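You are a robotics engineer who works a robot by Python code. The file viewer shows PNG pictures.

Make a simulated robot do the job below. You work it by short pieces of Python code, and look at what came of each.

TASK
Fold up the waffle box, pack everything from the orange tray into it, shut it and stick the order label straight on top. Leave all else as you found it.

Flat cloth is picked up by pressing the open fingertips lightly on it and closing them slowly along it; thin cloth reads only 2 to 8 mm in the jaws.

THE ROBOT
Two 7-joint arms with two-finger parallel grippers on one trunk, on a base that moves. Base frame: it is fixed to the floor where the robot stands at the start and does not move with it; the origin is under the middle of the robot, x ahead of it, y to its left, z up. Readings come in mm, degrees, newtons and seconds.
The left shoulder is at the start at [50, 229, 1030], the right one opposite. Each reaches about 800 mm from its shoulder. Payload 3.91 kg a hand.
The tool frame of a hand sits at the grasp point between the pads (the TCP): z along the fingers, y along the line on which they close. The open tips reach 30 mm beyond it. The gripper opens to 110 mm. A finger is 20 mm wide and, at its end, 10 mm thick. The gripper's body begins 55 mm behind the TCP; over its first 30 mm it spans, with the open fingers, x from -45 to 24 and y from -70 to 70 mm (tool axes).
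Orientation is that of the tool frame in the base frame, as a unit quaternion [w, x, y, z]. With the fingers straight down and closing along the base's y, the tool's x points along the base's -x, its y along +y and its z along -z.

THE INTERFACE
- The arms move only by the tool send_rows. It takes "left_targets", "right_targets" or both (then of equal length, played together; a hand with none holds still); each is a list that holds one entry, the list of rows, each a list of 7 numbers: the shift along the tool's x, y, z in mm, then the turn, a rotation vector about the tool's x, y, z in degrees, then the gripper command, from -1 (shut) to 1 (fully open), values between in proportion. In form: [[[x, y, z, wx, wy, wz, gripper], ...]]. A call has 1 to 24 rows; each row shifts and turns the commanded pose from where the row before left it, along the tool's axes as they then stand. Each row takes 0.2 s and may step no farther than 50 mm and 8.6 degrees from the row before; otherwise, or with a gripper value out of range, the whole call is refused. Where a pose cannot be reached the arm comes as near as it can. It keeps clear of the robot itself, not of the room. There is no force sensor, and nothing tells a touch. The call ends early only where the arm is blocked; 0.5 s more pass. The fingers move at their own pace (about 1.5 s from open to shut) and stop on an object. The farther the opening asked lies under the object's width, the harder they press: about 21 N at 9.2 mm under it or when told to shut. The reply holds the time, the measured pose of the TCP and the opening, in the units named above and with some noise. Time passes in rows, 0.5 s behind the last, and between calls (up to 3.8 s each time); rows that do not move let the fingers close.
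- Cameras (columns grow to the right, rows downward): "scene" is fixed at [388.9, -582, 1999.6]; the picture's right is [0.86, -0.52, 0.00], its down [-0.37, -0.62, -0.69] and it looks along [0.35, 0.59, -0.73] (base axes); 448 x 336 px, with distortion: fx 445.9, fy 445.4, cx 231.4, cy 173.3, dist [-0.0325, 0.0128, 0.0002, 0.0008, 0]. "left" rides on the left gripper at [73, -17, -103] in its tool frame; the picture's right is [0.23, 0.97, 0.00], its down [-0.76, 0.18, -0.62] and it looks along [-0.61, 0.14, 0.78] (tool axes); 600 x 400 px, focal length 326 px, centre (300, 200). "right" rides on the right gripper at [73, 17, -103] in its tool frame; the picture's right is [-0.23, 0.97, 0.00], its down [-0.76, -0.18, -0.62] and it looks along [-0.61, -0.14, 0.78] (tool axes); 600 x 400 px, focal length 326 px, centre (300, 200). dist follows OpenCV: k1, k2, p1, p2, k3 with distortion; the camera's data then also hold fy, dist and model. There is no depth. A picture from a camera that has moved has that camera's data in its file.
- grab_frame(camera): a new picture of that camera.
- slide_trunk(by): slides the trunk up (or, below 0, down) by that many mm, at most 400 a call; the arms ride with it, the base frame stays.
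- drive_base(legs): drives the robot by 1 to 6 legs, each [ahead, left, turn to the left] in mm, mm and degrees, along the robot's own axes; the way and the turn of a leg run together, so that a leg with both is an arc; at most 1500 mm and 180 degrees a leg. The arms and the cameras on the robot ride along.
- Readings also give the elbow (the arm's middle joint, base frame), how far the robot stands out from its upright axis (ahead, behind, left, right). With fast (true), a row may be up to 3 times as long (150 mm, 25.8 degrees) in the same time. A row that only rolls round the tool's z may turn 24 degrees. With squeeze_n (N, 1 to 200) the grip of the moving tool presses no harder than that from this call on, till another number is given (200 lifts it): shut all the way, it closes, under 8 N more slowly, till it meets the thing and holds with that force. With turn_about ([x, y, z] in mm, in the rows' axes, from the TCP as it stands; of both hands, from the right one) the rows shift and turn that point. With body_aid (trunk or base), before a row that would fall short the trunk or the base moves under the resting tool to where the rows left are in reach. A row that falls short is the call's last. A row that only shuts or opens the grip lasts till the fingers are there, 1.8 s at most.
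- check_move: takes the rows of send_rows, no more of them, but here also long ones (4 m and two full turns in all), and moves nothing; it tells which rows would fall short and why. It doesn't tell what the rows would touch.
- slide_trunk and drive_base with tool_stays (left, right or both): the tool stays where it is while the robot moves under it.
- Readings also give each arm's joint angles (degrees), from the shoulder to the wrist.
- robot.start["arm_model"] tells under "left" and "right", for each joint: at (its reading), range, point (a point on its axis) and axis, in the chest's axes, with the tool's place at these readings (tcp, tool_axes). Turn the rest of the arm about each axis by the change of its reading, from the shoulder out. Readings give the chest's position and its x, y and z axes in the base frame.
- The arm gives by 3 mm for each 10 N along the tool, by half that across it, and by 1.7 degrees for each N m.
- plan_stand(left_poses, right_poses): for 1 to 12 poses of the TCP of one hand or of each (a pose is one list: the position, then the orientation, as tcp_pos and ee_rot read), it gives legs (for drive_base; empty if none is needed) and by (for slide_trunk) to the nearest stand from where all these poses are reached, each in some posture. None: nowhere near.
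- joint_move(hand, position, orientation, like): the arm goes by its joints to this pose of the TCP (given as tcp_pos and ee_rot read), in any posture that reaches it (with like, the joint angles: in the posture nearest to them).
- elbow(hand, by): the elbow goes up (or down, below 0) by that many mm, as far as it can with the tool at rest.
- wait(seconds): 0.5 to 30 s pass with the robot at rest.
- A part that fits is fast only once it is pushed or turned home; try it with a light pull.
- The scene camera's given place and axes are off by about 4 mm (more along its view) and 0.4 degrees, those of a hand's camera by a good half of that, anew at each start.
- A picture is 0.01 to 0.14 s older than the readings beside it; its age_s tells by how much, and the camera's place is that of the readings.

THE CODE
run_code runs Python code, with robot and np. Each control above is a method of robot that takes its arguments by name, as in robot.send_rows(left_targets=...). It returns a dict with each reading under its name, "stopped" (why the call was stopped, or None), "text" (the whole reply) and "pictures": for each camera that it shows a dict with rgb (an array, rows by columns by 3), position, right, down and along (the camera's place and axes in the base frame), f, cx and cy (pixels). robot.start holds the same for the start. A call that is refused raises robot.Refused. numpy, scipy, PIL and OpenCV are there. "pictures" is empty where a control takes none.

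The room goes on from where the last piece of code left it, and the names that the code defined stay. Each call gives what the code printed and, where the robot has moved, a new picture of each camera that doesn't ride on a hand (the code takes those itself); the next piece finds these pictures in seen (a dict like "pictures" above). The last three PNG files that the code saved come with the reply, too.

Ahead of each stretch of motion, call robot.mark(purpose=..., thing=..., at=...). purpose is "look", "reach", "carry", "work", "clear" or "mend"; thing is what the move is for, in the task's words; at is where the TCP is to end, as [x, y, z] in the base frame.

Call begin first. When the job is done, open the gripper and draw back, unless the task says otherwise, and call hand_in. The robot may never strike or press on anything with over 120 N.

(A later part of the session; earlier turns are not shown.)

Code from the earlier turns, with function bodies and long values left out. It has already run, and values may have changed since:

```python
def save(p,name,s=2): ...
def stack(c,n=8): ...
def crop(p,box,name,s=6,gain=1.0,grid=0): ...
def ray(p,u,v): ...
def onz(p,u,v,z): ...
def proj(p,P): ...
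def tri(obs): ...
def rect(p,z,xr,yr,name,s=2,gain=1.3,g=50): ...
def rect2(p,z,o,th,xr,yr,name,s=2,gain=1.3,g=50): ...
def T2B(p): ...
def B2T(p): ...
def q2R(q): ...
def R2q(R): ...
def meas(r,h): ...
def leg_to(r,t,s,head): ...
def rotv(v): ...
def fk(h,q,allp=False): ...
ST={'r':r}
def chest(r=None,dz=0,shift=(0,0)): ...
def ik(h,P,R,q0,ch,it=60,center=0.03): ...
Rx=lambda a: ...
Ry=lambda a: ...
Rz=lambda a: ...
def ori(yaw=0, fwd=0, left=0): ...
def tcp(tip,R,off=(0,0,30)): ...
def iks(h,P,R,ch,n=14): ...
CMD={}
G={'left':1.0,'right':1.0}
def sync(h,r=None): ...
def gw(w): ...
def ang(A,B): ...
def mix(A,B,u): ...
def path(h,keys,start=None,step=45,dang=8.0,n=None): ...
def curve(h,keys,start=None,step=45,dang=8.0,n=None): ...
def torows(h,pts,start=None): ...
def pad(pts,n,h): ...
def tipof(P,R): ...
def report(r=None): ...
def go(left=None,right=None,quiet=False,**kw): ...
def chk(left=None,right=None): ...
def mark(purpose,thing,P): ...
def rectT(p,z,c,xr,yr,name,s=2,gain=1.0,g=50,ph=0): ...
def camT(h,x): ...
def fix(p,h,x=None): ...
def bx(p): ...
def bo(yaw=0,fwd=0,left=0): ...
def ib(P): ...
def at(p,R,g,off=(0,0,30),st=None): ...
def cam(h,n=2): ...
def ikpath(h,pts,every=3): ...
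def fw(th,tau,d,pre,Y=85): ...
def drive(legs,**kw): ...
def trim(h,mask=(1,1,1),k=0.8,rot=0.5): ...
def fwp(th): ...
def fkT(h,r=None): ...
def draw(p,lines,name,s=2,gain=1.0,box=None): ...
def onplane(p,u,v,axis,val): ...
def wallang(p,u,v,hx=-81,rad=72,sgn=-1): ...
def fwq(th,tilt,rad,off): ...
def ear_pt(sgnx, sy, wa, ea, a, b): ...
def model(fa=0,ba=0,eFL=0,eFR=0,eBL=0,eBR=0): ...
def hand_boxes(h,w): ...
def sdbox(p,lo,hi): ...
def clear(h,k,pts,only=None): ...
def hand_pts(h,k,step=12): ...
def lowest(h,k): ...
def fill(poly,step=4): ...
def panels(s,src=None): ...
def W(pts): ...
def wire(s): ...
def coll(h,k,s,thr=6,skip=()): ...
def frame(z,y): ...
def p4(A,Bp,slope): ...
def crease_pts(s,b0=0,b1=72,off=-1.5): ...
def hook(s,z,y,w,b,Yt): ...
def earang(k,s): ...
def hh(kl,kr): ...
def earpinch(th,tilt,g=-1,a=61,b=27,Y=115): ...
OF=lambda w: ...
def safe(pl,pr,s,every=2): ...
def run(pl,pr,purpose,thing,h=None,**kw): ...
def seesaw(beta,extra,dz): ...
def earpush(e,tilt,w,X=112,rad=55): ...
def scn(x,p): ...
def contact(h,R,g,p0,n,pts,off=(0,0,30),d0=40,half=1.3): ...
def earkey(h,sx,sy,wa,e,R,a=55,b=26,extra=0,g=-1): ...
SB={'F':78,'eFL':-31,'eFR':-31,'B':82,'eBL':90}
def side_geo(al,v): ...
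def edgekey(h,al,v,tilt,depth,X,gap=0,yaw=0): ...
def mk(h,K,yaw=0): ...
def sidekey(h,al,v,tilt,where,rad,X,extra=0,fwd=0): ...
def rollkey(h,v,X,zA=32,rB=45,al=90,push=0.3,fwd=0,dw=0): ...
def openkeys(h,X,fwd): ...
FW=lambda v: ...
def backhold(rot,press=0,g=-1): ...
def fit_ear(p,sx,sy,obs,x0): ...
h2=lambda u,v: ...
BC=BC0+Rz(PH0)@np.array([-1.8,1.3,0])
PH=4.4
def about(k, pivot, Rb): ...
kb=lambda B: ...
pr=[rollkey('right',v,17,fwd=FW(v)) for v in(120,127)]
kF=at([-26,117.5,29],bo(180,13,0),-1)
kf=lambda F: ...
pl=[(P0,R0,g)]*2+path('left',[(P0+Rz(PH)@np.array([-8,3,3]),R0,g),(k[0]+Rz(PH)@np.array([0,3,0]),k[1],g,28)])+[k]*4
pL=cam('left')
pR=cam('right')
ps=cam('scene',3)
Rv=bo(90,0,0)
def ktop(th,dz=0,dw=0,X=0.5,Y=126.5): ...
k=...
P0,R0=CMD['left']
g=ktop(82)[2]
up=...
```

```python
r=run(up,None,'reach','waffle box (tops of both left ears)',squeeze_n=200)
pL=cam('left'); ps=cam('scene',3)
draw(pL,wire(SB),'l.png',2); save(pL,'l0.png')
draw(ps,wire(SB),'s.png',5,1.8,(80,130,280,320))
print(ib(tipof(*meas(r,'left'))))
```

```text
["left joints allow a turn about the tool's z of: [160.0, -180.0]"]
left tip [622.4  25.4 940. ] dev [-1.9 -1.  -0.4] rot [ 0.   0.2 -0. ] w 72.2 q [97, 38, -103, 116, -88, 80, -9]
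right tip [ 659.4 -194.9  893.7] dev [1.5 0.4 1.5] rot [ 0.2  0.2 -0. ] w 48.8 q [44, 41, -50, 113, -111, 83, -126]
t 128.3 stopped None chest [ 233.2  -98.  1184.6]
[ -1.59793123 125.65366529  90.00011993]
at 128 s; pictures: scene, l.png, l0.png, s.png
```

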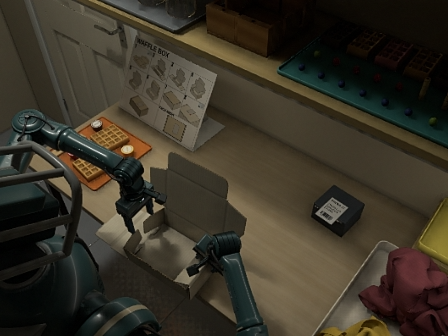

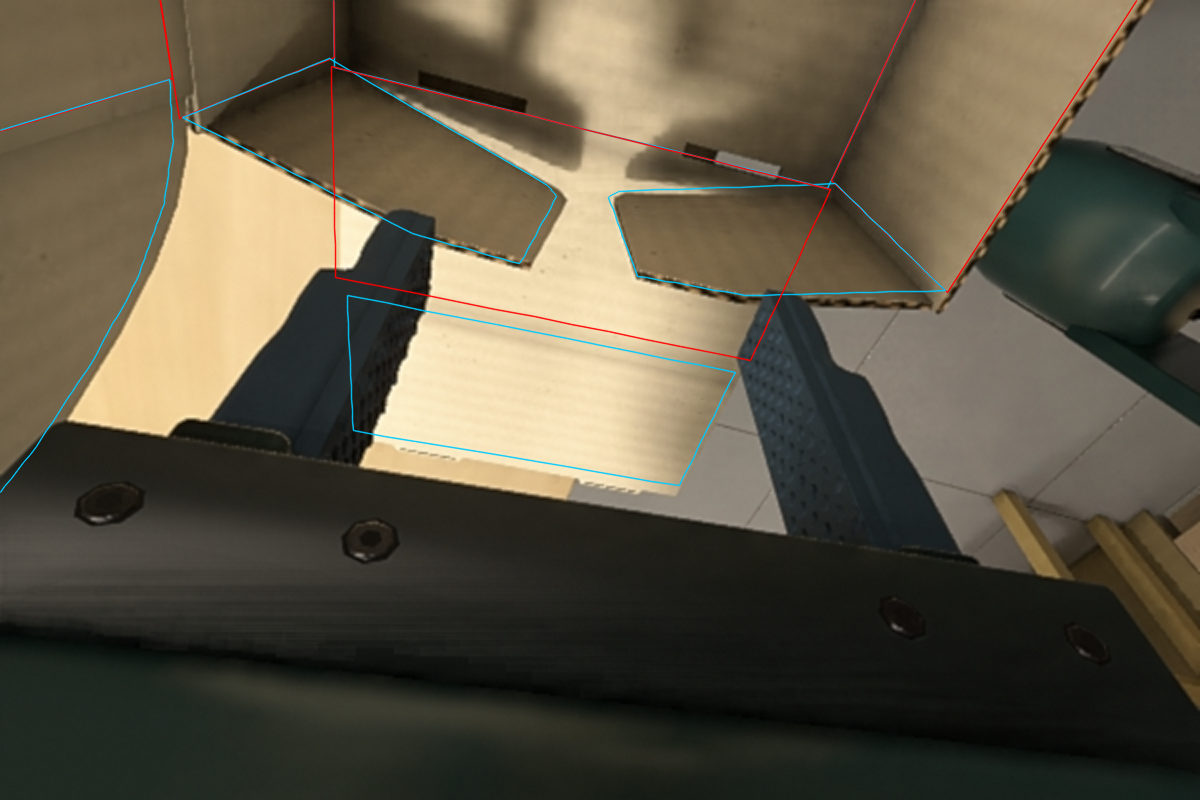

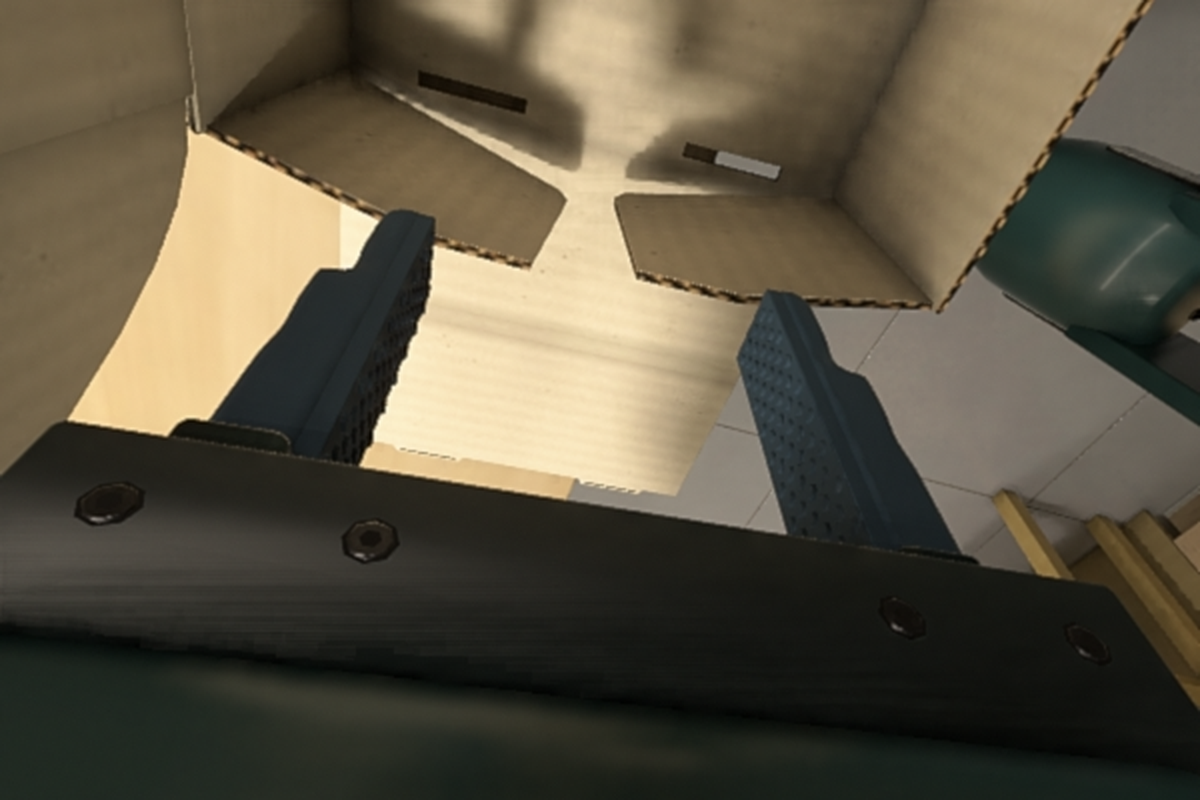

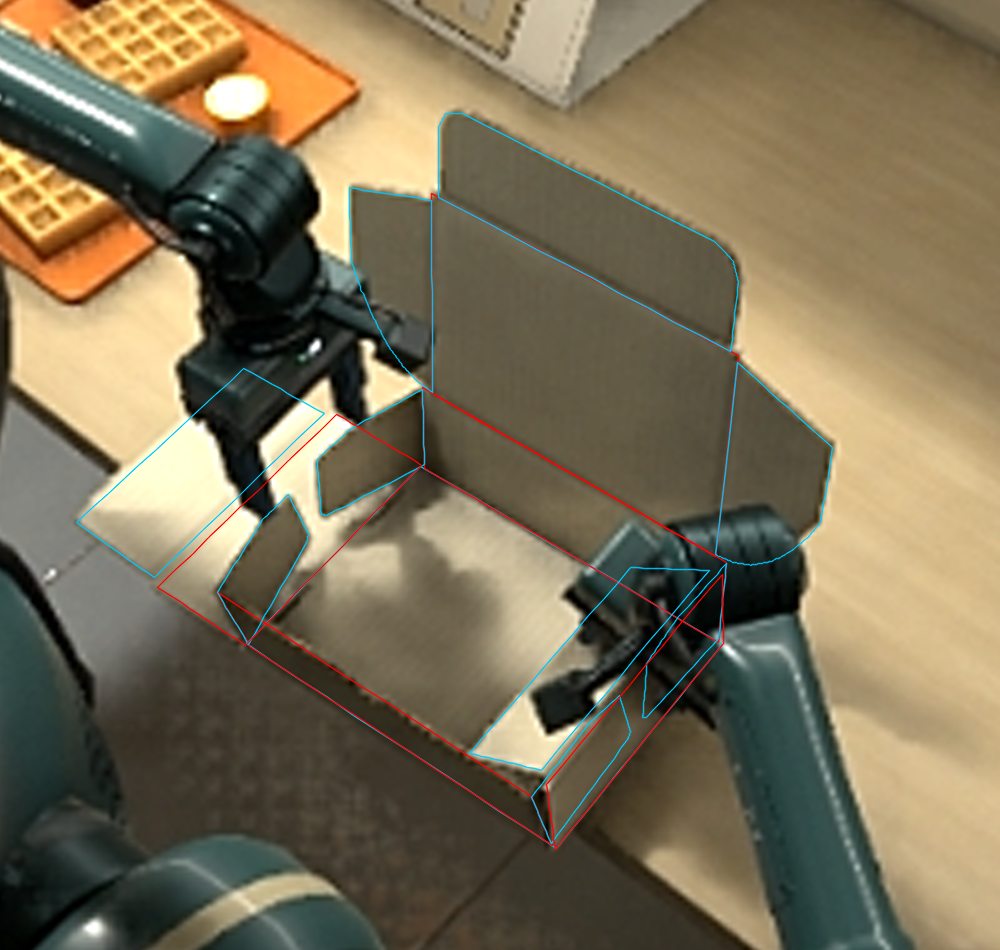

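```python
pl=[ktop(82,dz=5,Y=129),ktop(82,dz=-0.5,Y=129)]+[ktop(th,dz=dz,dw=dw,Y=129) for th,dz,dw in((84,-1.5,0),(86,-1.5,0),(88,-1.5,-1),(90.5,-2,-1))]
pr=[rollkey('right',120,17,fwd=FW(124))]
r=run(pl,pr,'work','waffle box (front and back walls)')
pL=cam('left'); ps=cam('scene',3); pR=cam('right')
SB.update(F=90,B=90,lid=0,iR=120)
draw(pL,wire(SB),'l.png',2); draw(pR,wire(SB),'r.png',2,0.8)
draw(ps,wire(SB),'s.png',5,1.8,(80,130,280,320))
print(ib(tipof(*meas(r,'left'))))
```

```text
["left joints allow a turn about the tool's z of: [160.0, -180.0]", "right joints allow a turn about the tool's z of: [320.0, -40.0]"]
left tip [621.6  25.9 922.2] dev [-3.  -3.1  4.6] rot [ 0.2 -0.6  0.3] w 49.5 q [95, 38, -104, 116, -92, 79, -8]
right tip [ 657.8 -192.5  895.1] dev [0.  1.7 0.2] rot [-0.   0.1  0. ] w 53.3 q [42, 42, -49, 114, -109, 80, -127]
t 129.6 stopped None chest [ 232.6  -98.1 1184.7]
[ -2.37924842 126.23982391  72.20174166]
at 130 s; pictures: scene, l.png, r.png, s.png
```

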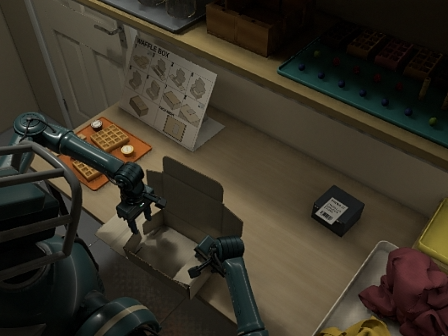

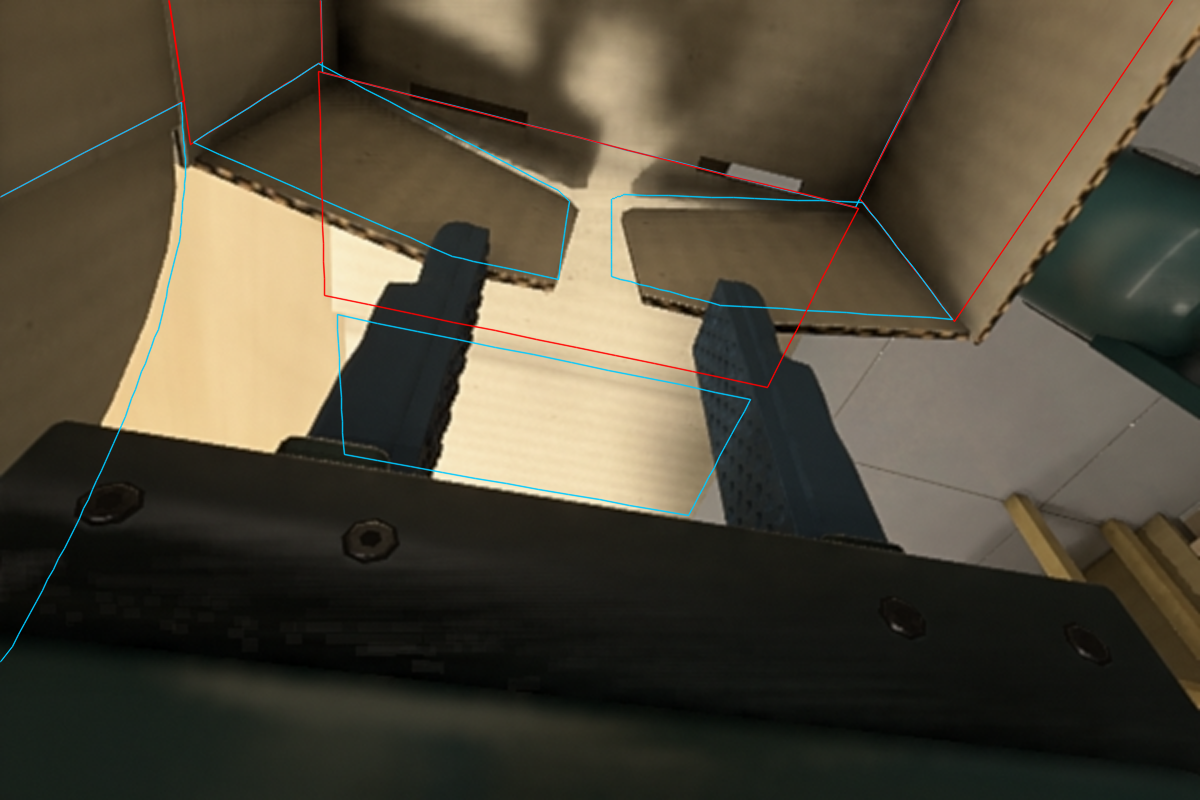

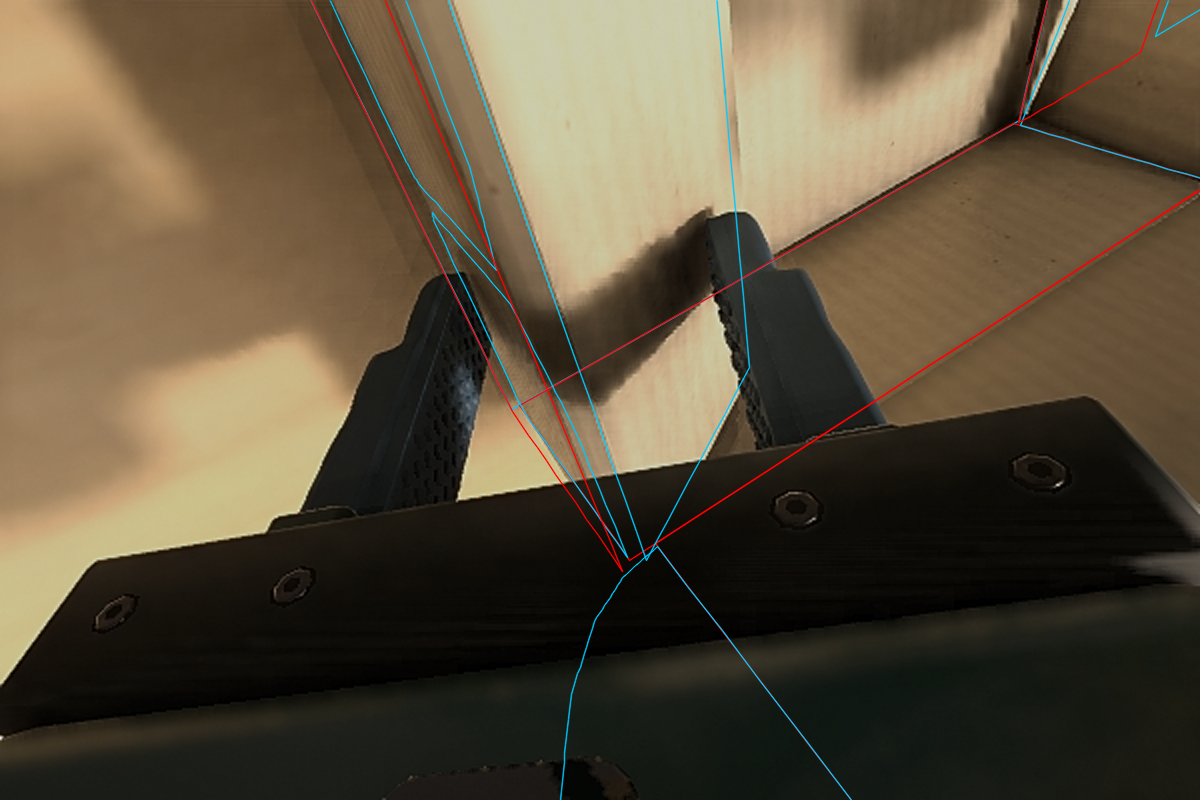

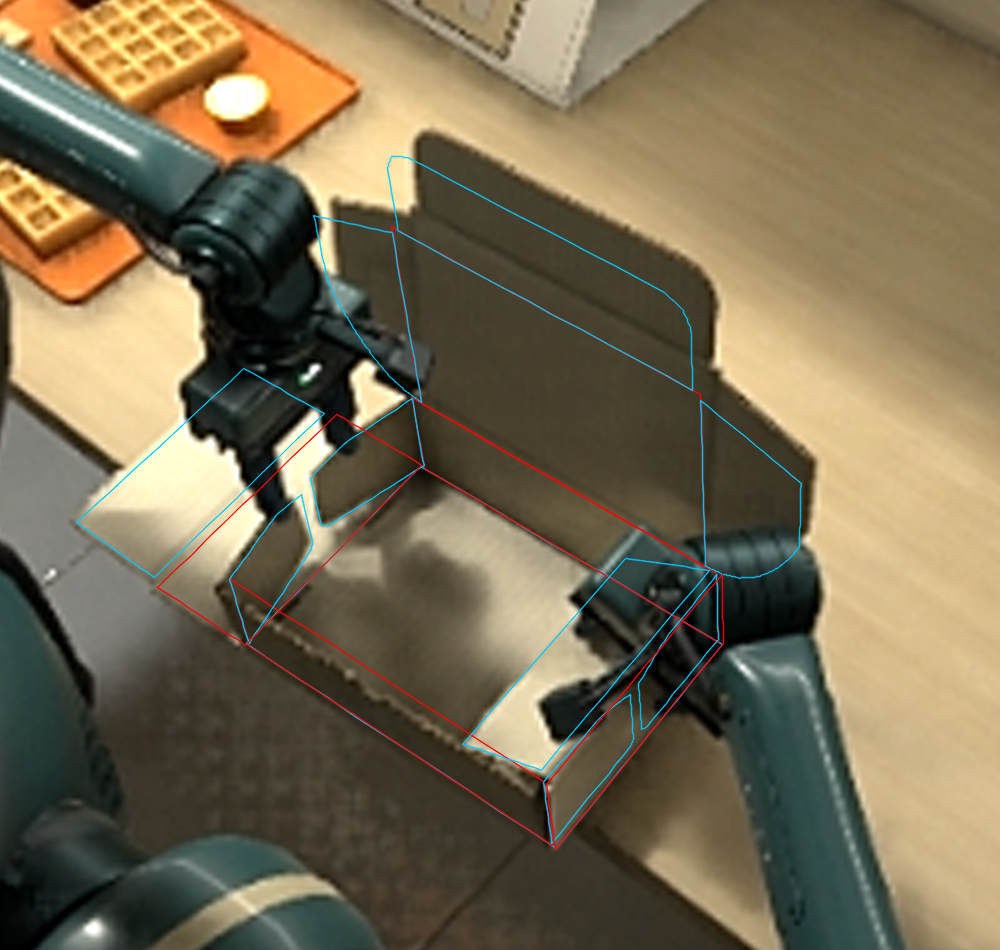

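```python
P0,R0=CMD['left']
pl=[(P0,R0,gw(w)) for w in(45,41,37)]
mark('work','waffle box (front and back walls)',P0); r=go(pl)
pL=cam('left'); ps=cam('scene',3); pR=cam('right')
draw(pL,wire(SB),'l.png',2)
draw(ps,wire(SB),'s.png',5,1.8,(80,130,280,320))
print(ib(tipof(*meas(r,'left'))))
```

```text
["left joints allow a turn about the tool's z of: [160.0, -180.0]"]
left tip [622.2  27.3 919.4] dev [-2.1 -1.7  1.8] rot [ 0.2 -0.1  0.3] w 37.2 q [95, 38, -104, 116, -92, 78, -8]
right tip [ 657.9 -192.4  895.1] dev [0.1 1.8 0.2] rot [-0.   0.1 -0.1] w 53.3 q [42, 42, -49, 114, -109, 80, -127]
t 130.5 stopped None chest [ 232.9  -98.1 1184.6]
[ -1.68799587 127.62228052  69.40029997]
at 131 s; pictures: scene, l.png, s.png
```

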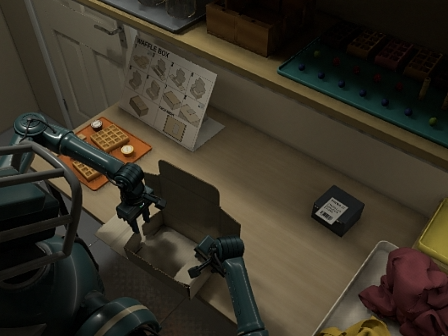

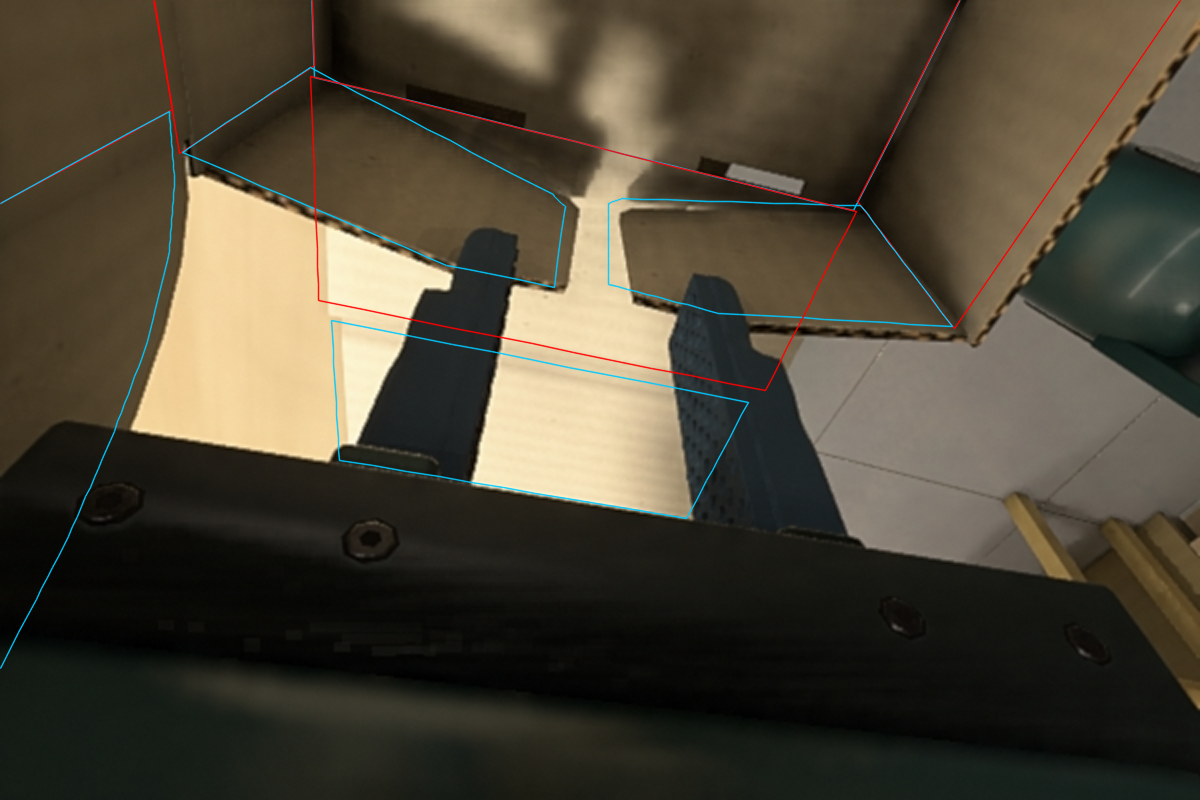

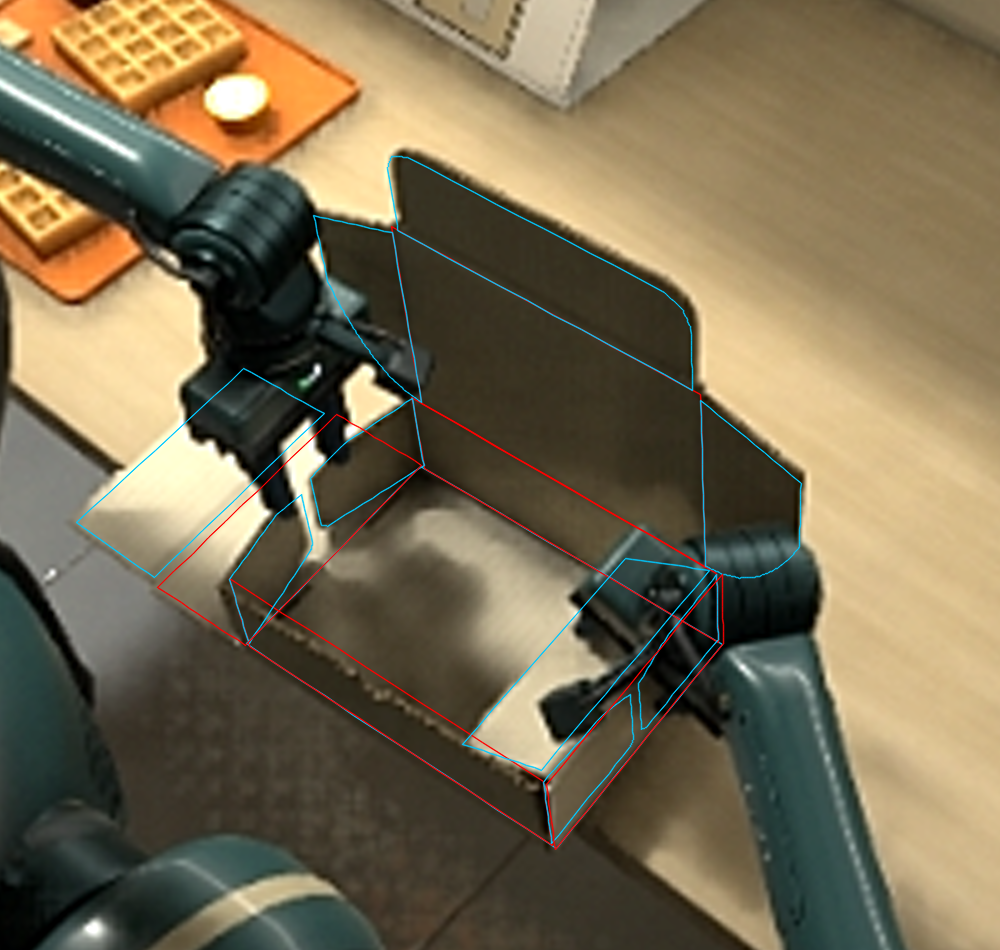

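```python
P0,R0=CMD['left']; tp=ib(tipof(P0,R0)); k0=(P0,R0,G['left'])
k1=about(k0,tp+[26,0,0],Ry(-2.2)); k1=(k1[0]+Rz(PH)@np.array([0,0,-.5]),k1[1],gw(37))
k2=about(k0,tp+[26,0,0],Ry(-4)); k2=(k2[0]+Rz(PH)@np.array([2.2,0,-.8]),k2[1],gw(32.5))
print([ib(k[0]+k[1]@np.array([0,s*((k[2]+1)*27.5+8),30])).round(1) for k in(k0,k2) for s in(1,-1)])
pl=[k1,k1,k2]
pr=[(*CMD['right'],G['right'])]*3+[rollkey('right',v,17,fwd=FW(v)) for v in(127,134,141,148,155)]
safe(pl,pr,dict(SB,iR=140),1)
r=run(pl,pr,'work','waffle box (right side wall)',h='right')
pL=cam('left'); ps=cam('scene',3); pR=cam('right'); SB.update(iR=155,F=89)
draw(pL,wire(SB),'l.png',2); draw(pR,wire(SB),'r.png',2,0.8)
draw(ps,wire(SB),'s.png',5,1.8,(80,130,280,320))
```

```text
[array([-26. , 129. ,  67.6]), array([ 27. , 129. ,  67.6]), array([-21.4, 129. ,  63.2]), array([ 27. , 129. ,  66.6])]
rows 8 hand-hand 87.0 low {'left': 63.1, 'right': 26.7} near {('left', 'eFL'): (-1.9, 'f+', 0), ('left', 'eBL'): (-1.0, 'f-', 2), ('right', 'eBR'): (3.9, 'f-', 0), ('right', 'oR'): (1.2, 'f-', 7), ('right', 'iR'): (-4.4, 'f+', 7)}
["left joints allow a turn about the tool's z of: [160.0, -180.0]", "right joints allow a turn about the tool's z of: [300.0, -50.0]"]
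left tip [623.6  27.3 918.3] dev [-3.  -1.8  3.3] rot [ 0.3 -0.2  0.2] w 31.9 q [95, 38, -105, 119, -96, 78, -5]
right tip [ 658.5 -201.3  884.7] dev [-0.1  1.9  1. ] rot [-0.1  0.1  0. ] w 28.5 q [52, 34, -59, 110, -118, 98, -120]
t 132.5 stopped None chest [ 231.8  -97.7 1183. ]
at 132 s; pictures: scene, l.png, r.png, s.png
```

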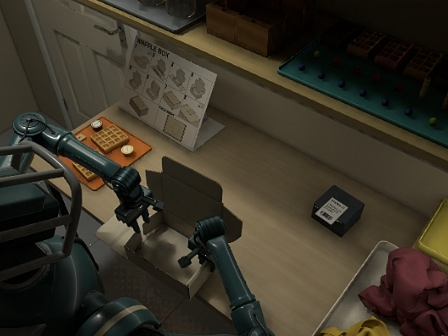

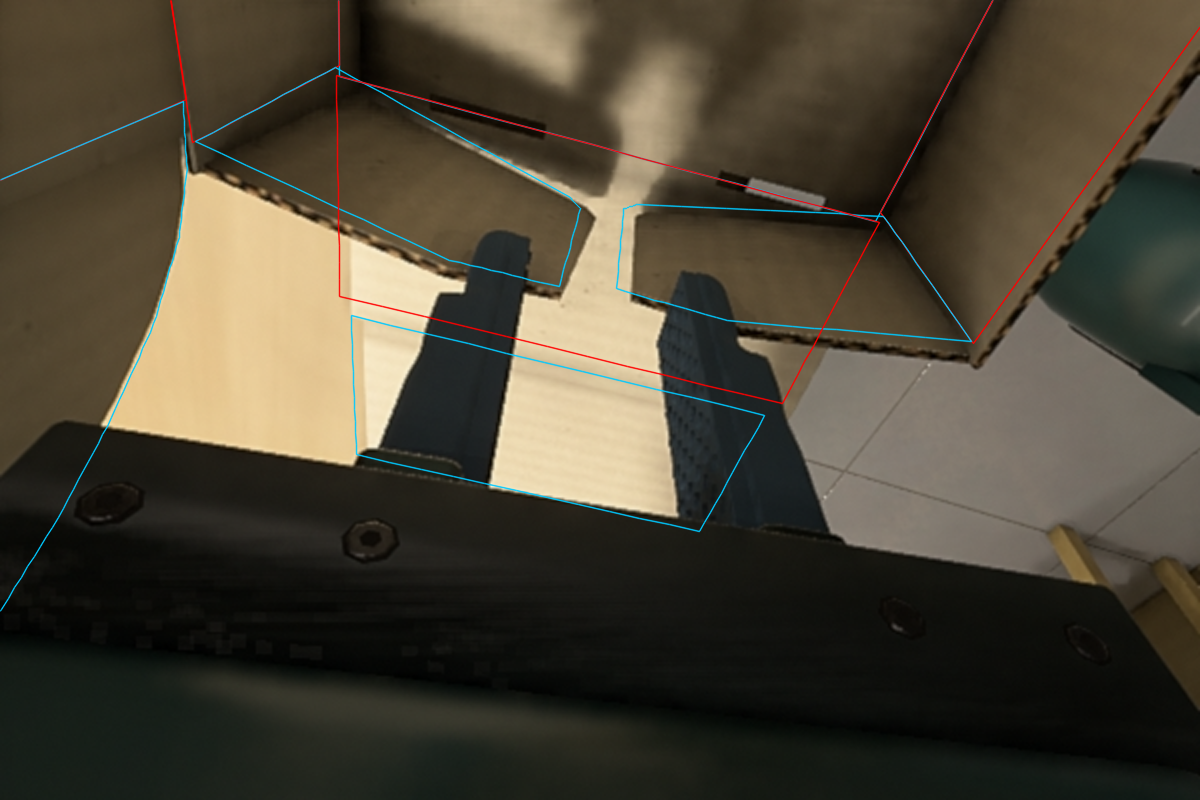

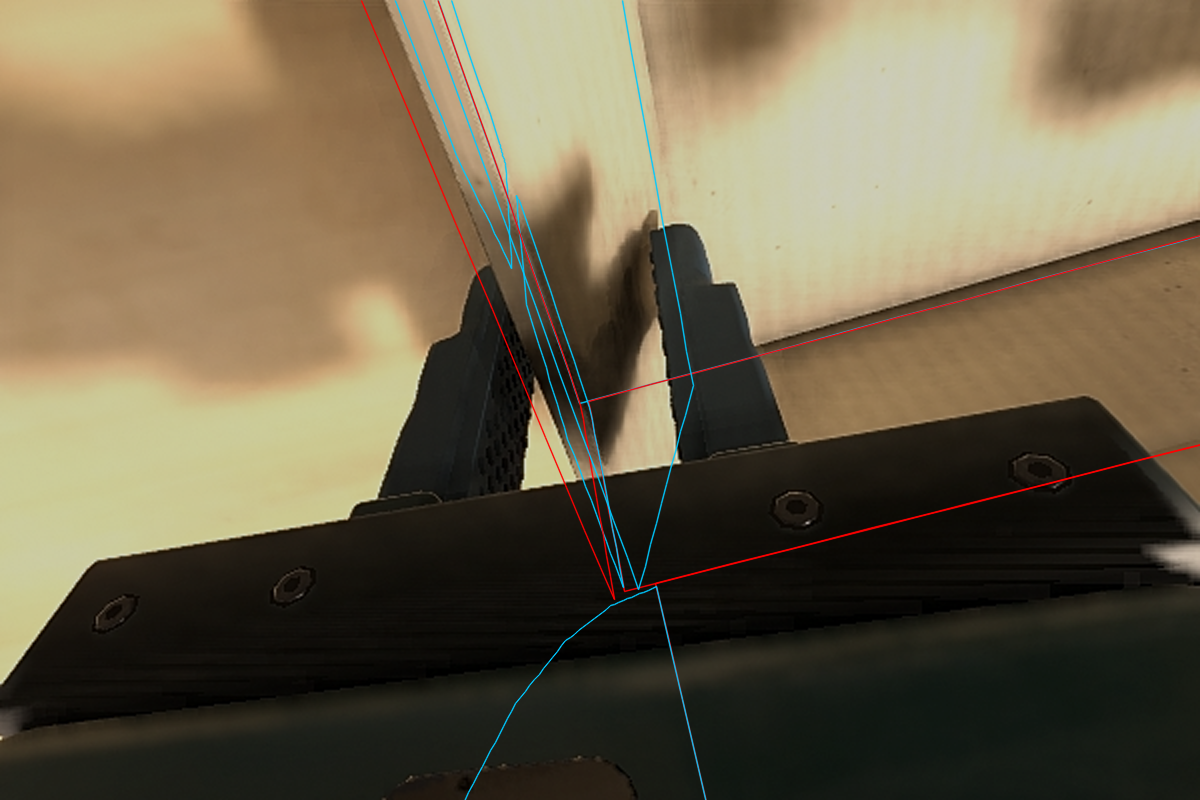

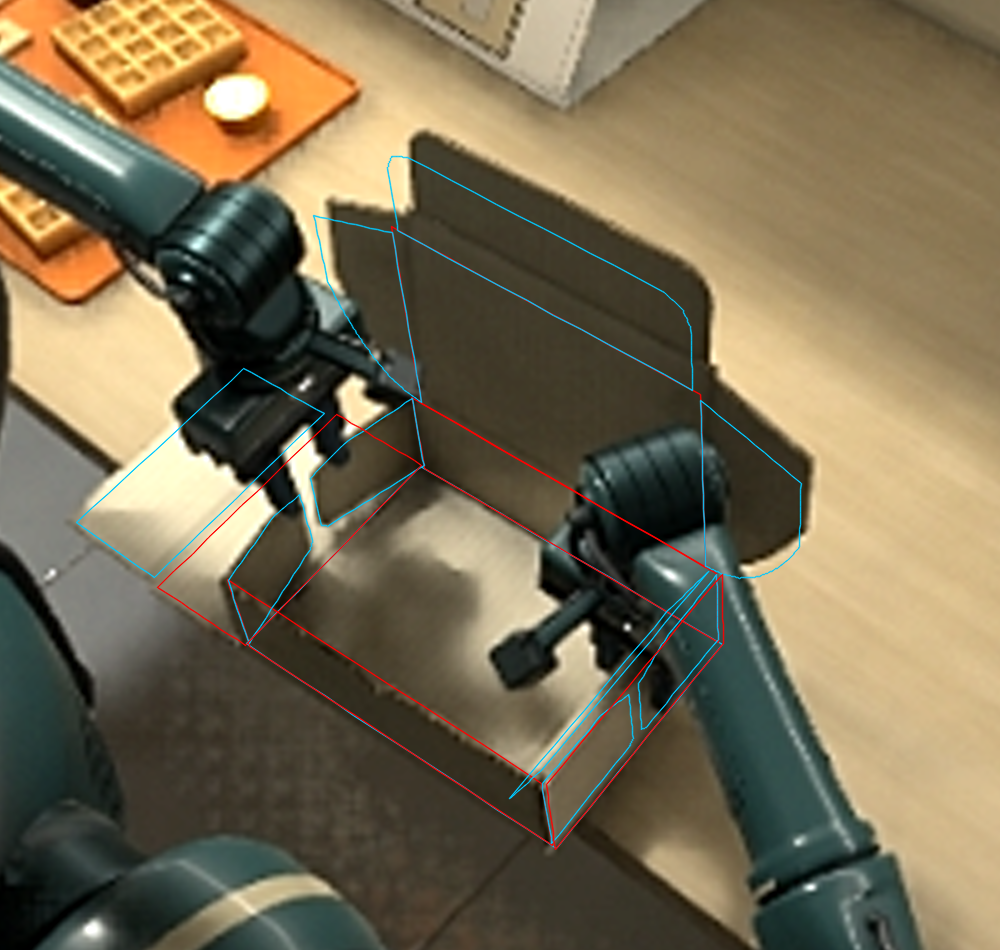

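```python
pr=[rollkey('right',v,17,fwd=FW(v)) for v in(162,169,175,180)]
k=pr[-1]; pr+=[(k[0],k[1],-1)]*2
print(coll('right',k,dict(SB,iR=180,B=87),thr=15))
r=run(None,pr,'work','waffle box (right side wall)')
print(r['text'])
ps=cam('scene',3); pR=cam('right'); SB.update(iR=180,F=89,B=87)
draw(pR,wire(SB),'r.png',2,0.8); save(pR,'r0.png')
draw(ps,wire(SB),'s.png',5,1.8,(80,130,280,320))
```

```text
{'eFR': {'f+': 11.3, 'f-': 10.7}, 'eBR': {'f+': 5.3, 'f-': 4.0}, 'oR': {'f+': 8.3, 'f-': 1.0}, 'iR': {'f+': 1.3, 'f-': 8.0}}
["right joints allow a turn about the tool's z of: [300.0, -60.0]"]
left tip [623.8  27.1 918. ] dev [-2.8 -2.   3. ] rot [ 0.3 -0.2  0.2] w 32.0 q [96, 38, -106, 119, -96, 77, -5]
right tip [ 658.8 -211.5  882.4] dev [-0.5  1.   0.4] rot [-0.1  0.2 -0. ] w 8.6 q [56, 32, -64, 109, -119, 102, -118]
t 134.2 stopped None chest [ 232.1  -98.3 1182. ]
time_s: 134.2
left_tcp_pos: [573.9, 240.4, 947.9]
left_ee_rot: [-0.032, 0.842, -0.538, 0.018]
left_width: 32.0
left_joint angles: [96.0, 38.2, -105.7, 118.6, -96.0, 77.0, -4.9]
left_elbow: [394.9, 471.1, 1203.6]
right_tcp_pos: [689.3, 28.8, 912.3]
right_ee_rot: [0.035, -0.213, 0.976, 0.007]
right_width: 8.6
right_joint angles: [55.6, 32.3, -63.8, 109.1, -119.4, 102.4, -118.1]
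right_elbow: [647.4, -265.7, 1034.7]
right joints allow a turn about the tool's z of: [300.0, -60.0]
trunk travel left (down, up): [-403.0, 100.0]
robot x, y, heading: [257.4, -10.2, 20.8]
stands out: [466.0, 295.0, 471.0, 448.0]
chest position: [251.8, -11.9, 1182.0]
chest axes: [[0.9361, 0.3516, 0.0003], [-0.3516, 0.9361, 0.0001], [-0.0003, -0.0002, 1.0]]
at 134 s; pictures: scene, r.png, r0.png, s.png
```

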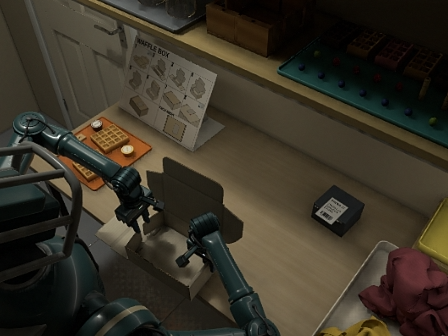

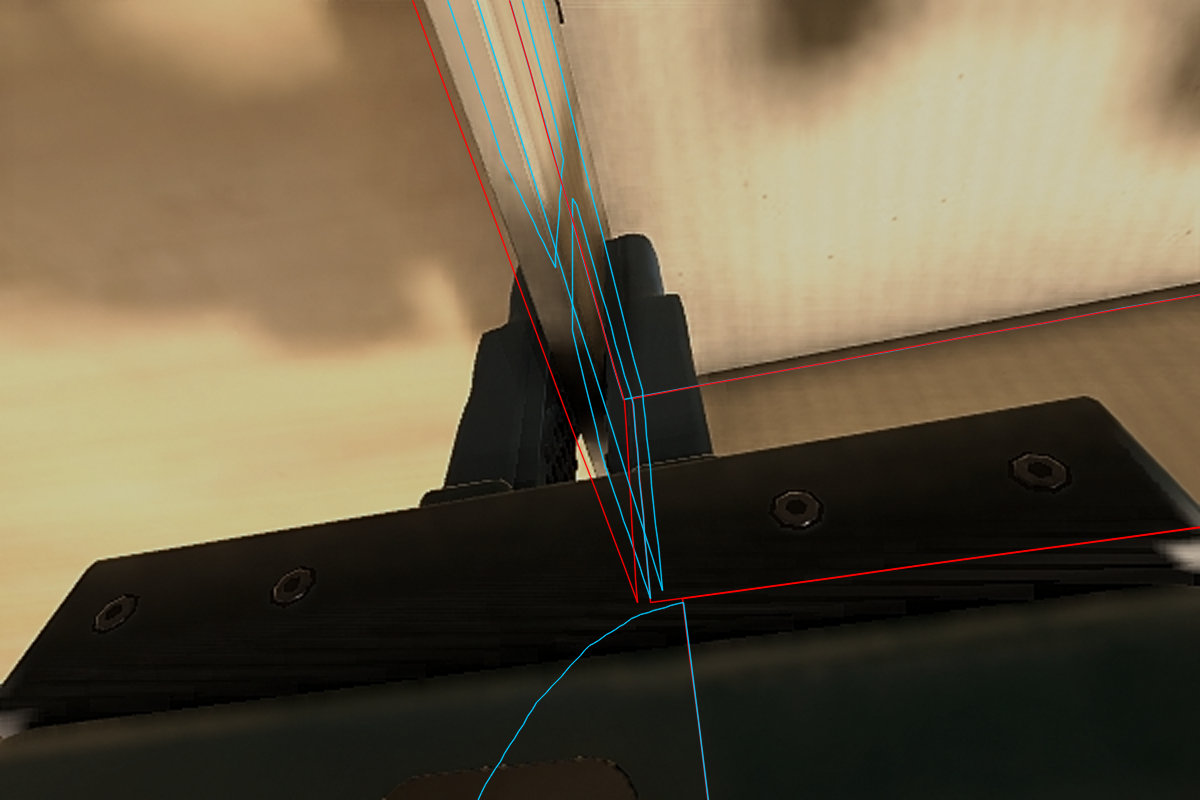

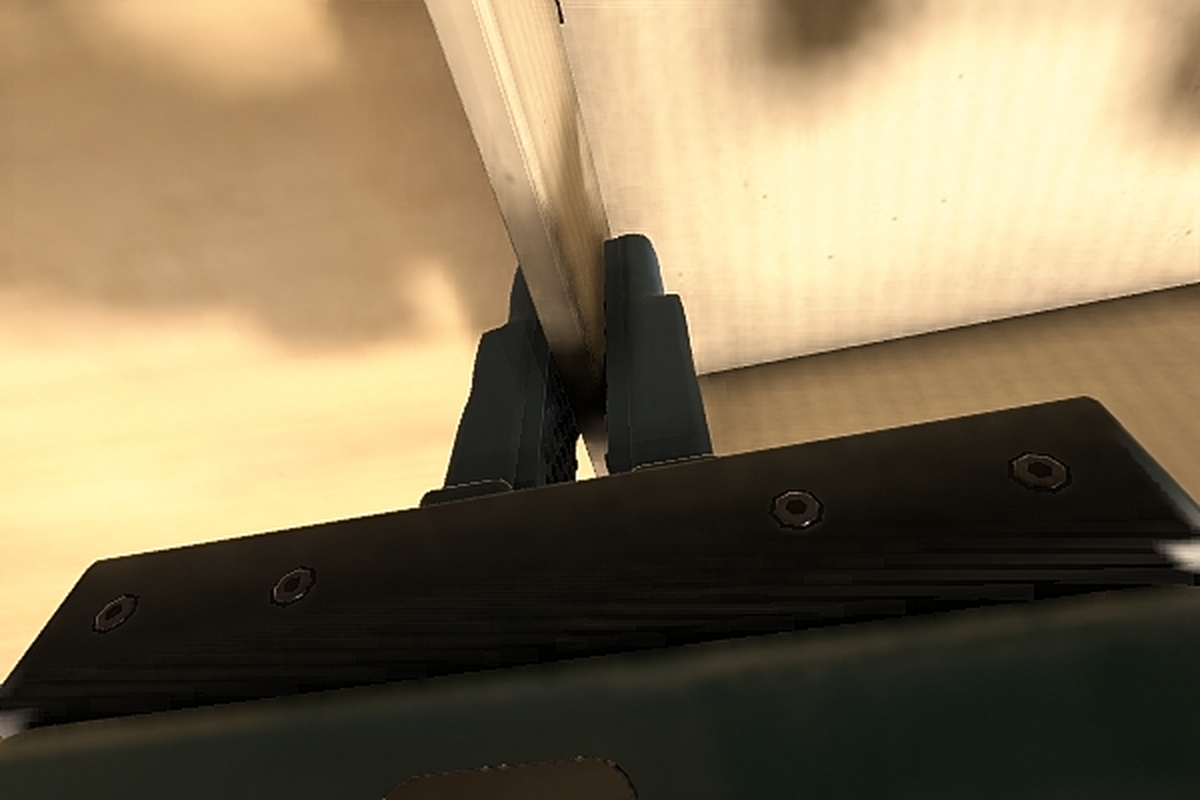

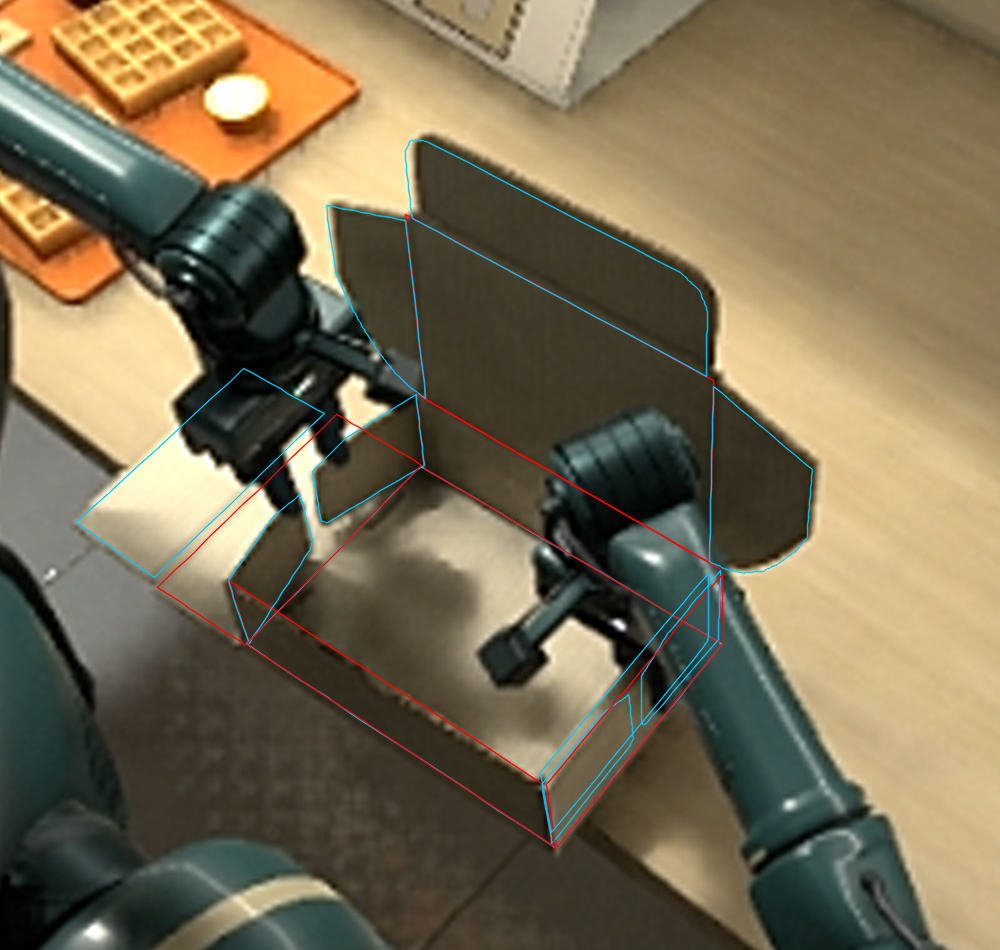

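```python
k=(*CMD['right'],-1)
pr=[(k[0]+[0,0,-3],k[1],-1),(k[0]+[0,0,-6],k[1],-1)]
r=run(None,pr,'work','waffle box (right side wall)')
pR=cam('right',3); crop(pR,(190,0,380,250),'r0.png',4,0.9)
```

```text
["right joints allow a turn about the tool's z of: [300.0, -60.0]"]
left tip [623.8  27.2 918.1] dev [-2.9 -2.   3.1] rot [ 0.3 -0.4  0.2] w 32.2 q [96, 38, -106, 119, -96, 77, -5]
right tip [ 658.9 -211.6  882.3] dev [-0.4  1.   6.3] rot [-0.1  0.2 -0. ] w 8.5 q [56, 32, -64, 109, -119, 102, -118]
t 134.8 stopped None chest [ 231.   -98.5 1182. ]
at 135 s; pictures: scene, r0.png
```

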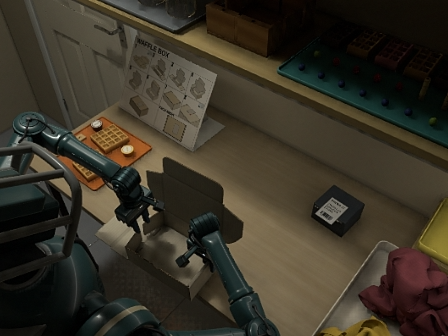

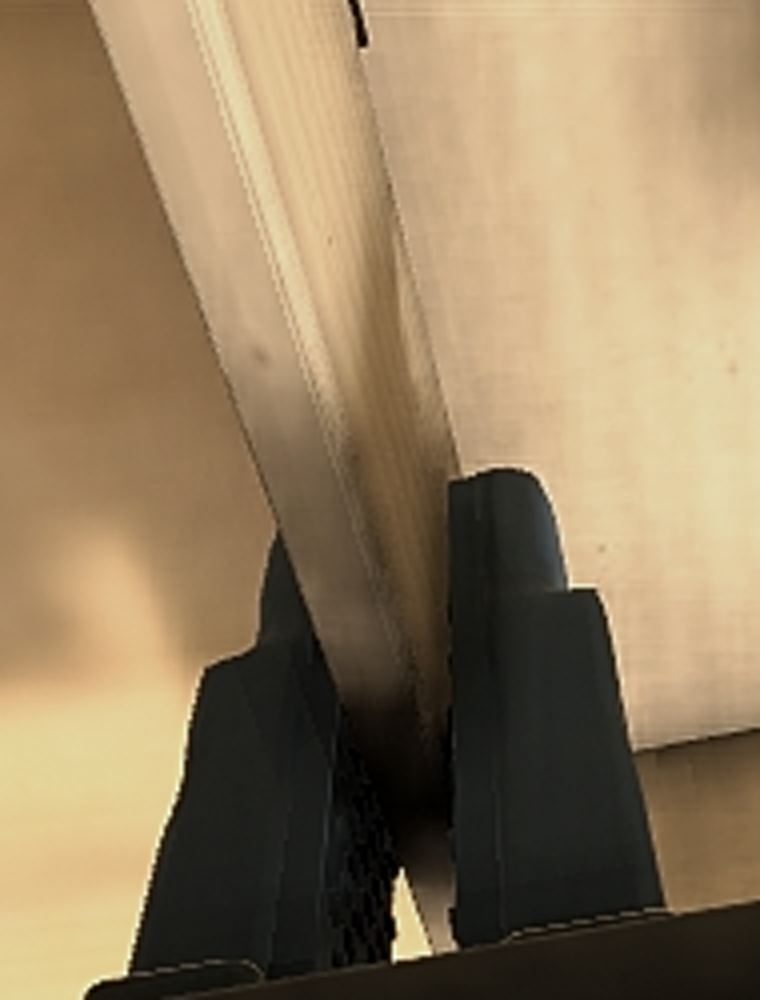

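```python
print([k for k in r.keys()])
k=(*CMD['right'],-1); P=k[0]+[0,0,6]
pr=[(P,k[1],-1),(P+Rz(PH)@np.array([0,1.5,0]),k[1],gw(15)),(P+Rz(PH)@np.array([0,4,0]),k[1],gw(22))]
r=run(None,pr,'work','waffle box (right side wall, check that it holds)')
pR=cam('right',3); crop(pR,(190,0,380,250),'r0.png',4,0.9)
```

```text
['stopped', 'text', 'time_s', 'left_tcp_pos', 'left_ee_rot', 'left_width', 'left_joint angles', 'left_elbow', 'right_tcp_pos', 'right_ee_rot', 'right_width', 'right_joint angles', 'right_elbow', "right joints allow a turn about the tool's z of", 'trunk travel left (down, up)', 'robot x, y, heading', 'stands out', 'chest position', 'chest axes', 'pictures']
["right joints allow a turn about the tool's z of: [300.0, -60.0]"]
left tip [623.8  27.4 917.9] dev [-2.8 -1.8  2.9] rot [ 0.3 -0.3  0.2] w 32.1 q [96, 38, -106, 119, -96, 77, -5]
right tip [ 657.7 -208.7  883.1] dev [-1.3 -0.2  1.1] rot [0.  0.1 0.1] w 22.3 q [56, 32, -64, 109, -120, 102, -118]
t 135.9 stopped None chest [ 232.3  -97.9 1182.8]
at 136 s; pictures: scene, r0.png
```

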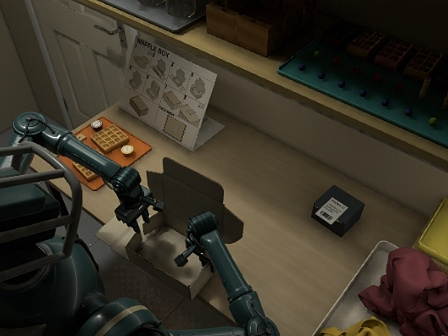

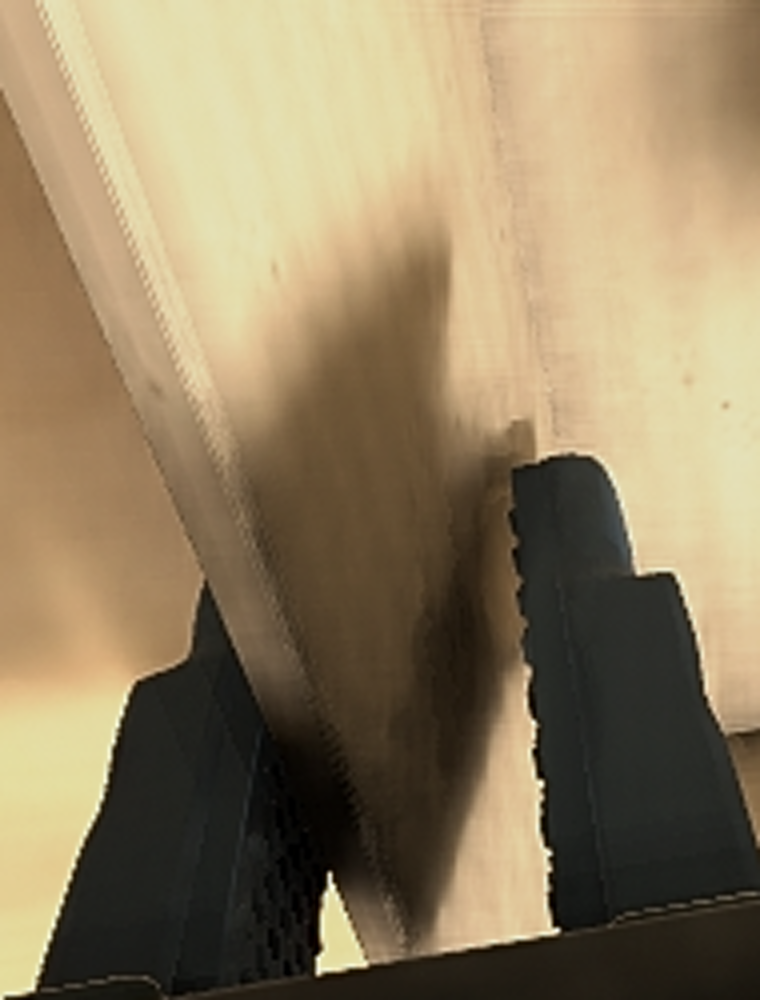

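```python
BC=BC+Rz(PH)@np.array([-2.7,1.5,0])
print('now',ib(tipof(*CMD['right'])).round(1),ib(tipof(*meas(ST['r'],'right'))).round(1))
def seat(h,z0,w,lean=30,X=44,g=None):
    sy=1 if h=='left' else -1
    return at([X,sy*(119.5-w/2),z0],bo(0,lean,0),gw(w) if g is None else g)
SB.update(iR=180,F=89,B=88)
for z0 in(19,15,12):
    k=seat('right',z0,9.6); print(z0,coll('right',k,SB,thr=15),lowest('right',k))
pr=path('right',[seat('right',27,18,17,30),seat('right',19.5,12)])
print(len(pr),ikpath('right',pr)); safe(None,pr,SB,1)
```

```text
now [  19.7 -111.8   32. ] [  18.3 -111.9   33.1]
19 {'base': {'f+': 12.5, 'f-': 12.6}, 'F': {'cam': 11.7}, 'eFR': {'f+': 13.5, 'f-': 13.3, 'body': 13.8, 'cam': 12.6}, 'eBR': {'f+': 5.1, 'f-': 4.5}, 'oR': {'f+': 8.1, 'f-': 1.5, 'body': 6.1, 'cam': 11.4}, 'iR': {'f+': 1.1, 'f-': 8.5, 'body': 6.2, 'cam': 12.9}} {'f+': 14.0, 'f-': 14.0, 'body': 80.6, 'wrist': 109.1, 'cam': 77.2, 'brk': 111.0}
15 {'base': {'f+': 8.5, 'f-': 8.6}, 'F': {'cam': 8.2}, 'eFR': {'f+': 11.7, 'f-': 11.4, 'body': 10.2, 'cam': 9.1}, 'eBR': {'f+': 5.1, 'f-': 4.5}, 'oR': {'f+': 8.1, 'f-': 1.5, 'body': 2.1, 'cam': 8.2}, 'iR': {'f+': 1.1, 'f-': 8.5, 'body': 2.2, 'cam': 9.5}} {'f+': 10.0, 'f-': 10.0, 'body': 76.6, 'wrist': 105.1, 'cam': 73.2, 'brk': 107.0}
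12 {'base': {'f+': 5.5, 'f-': 5.7}, 'F': {'cam': 5.6}, 'eFR': {'f+': 10.4, 'f-': 10.1, 'body': 7.5, 'cam': 6.5}, 'eBR': {'f+': 5.1, 'f-': 4.5}, 'oR': {'f+': 8.1, 'f-': 1.5, 'body': -0.4, 'cam': 5.9}, 'iR': {'f+': 1.1, 'f-': 8.5, 'body': -0.4, 'cam': 6.9}} {'f+': 7.0, 'f-': 7.0, 'body': 73.6, 'wrist': 102.1, 'cam': 70.2, 'brk': 104.0}
4 (np.float64(22.6), array([  80.,   39., -104.,  121., -139.,   74.,  -91.]))
rows 4 hand-hand 77.1 low {'left': 1000000000.0, 'right': 14.5} near {('right', 'eBR'): (3.0, 'f-', 2), ('right', 'oR'): (-0.0, 'f-', 2), ('right', 'iR'): (3.5, 'f+', 3)}
at 136 s; pictures: none, as the robot has not moved
```

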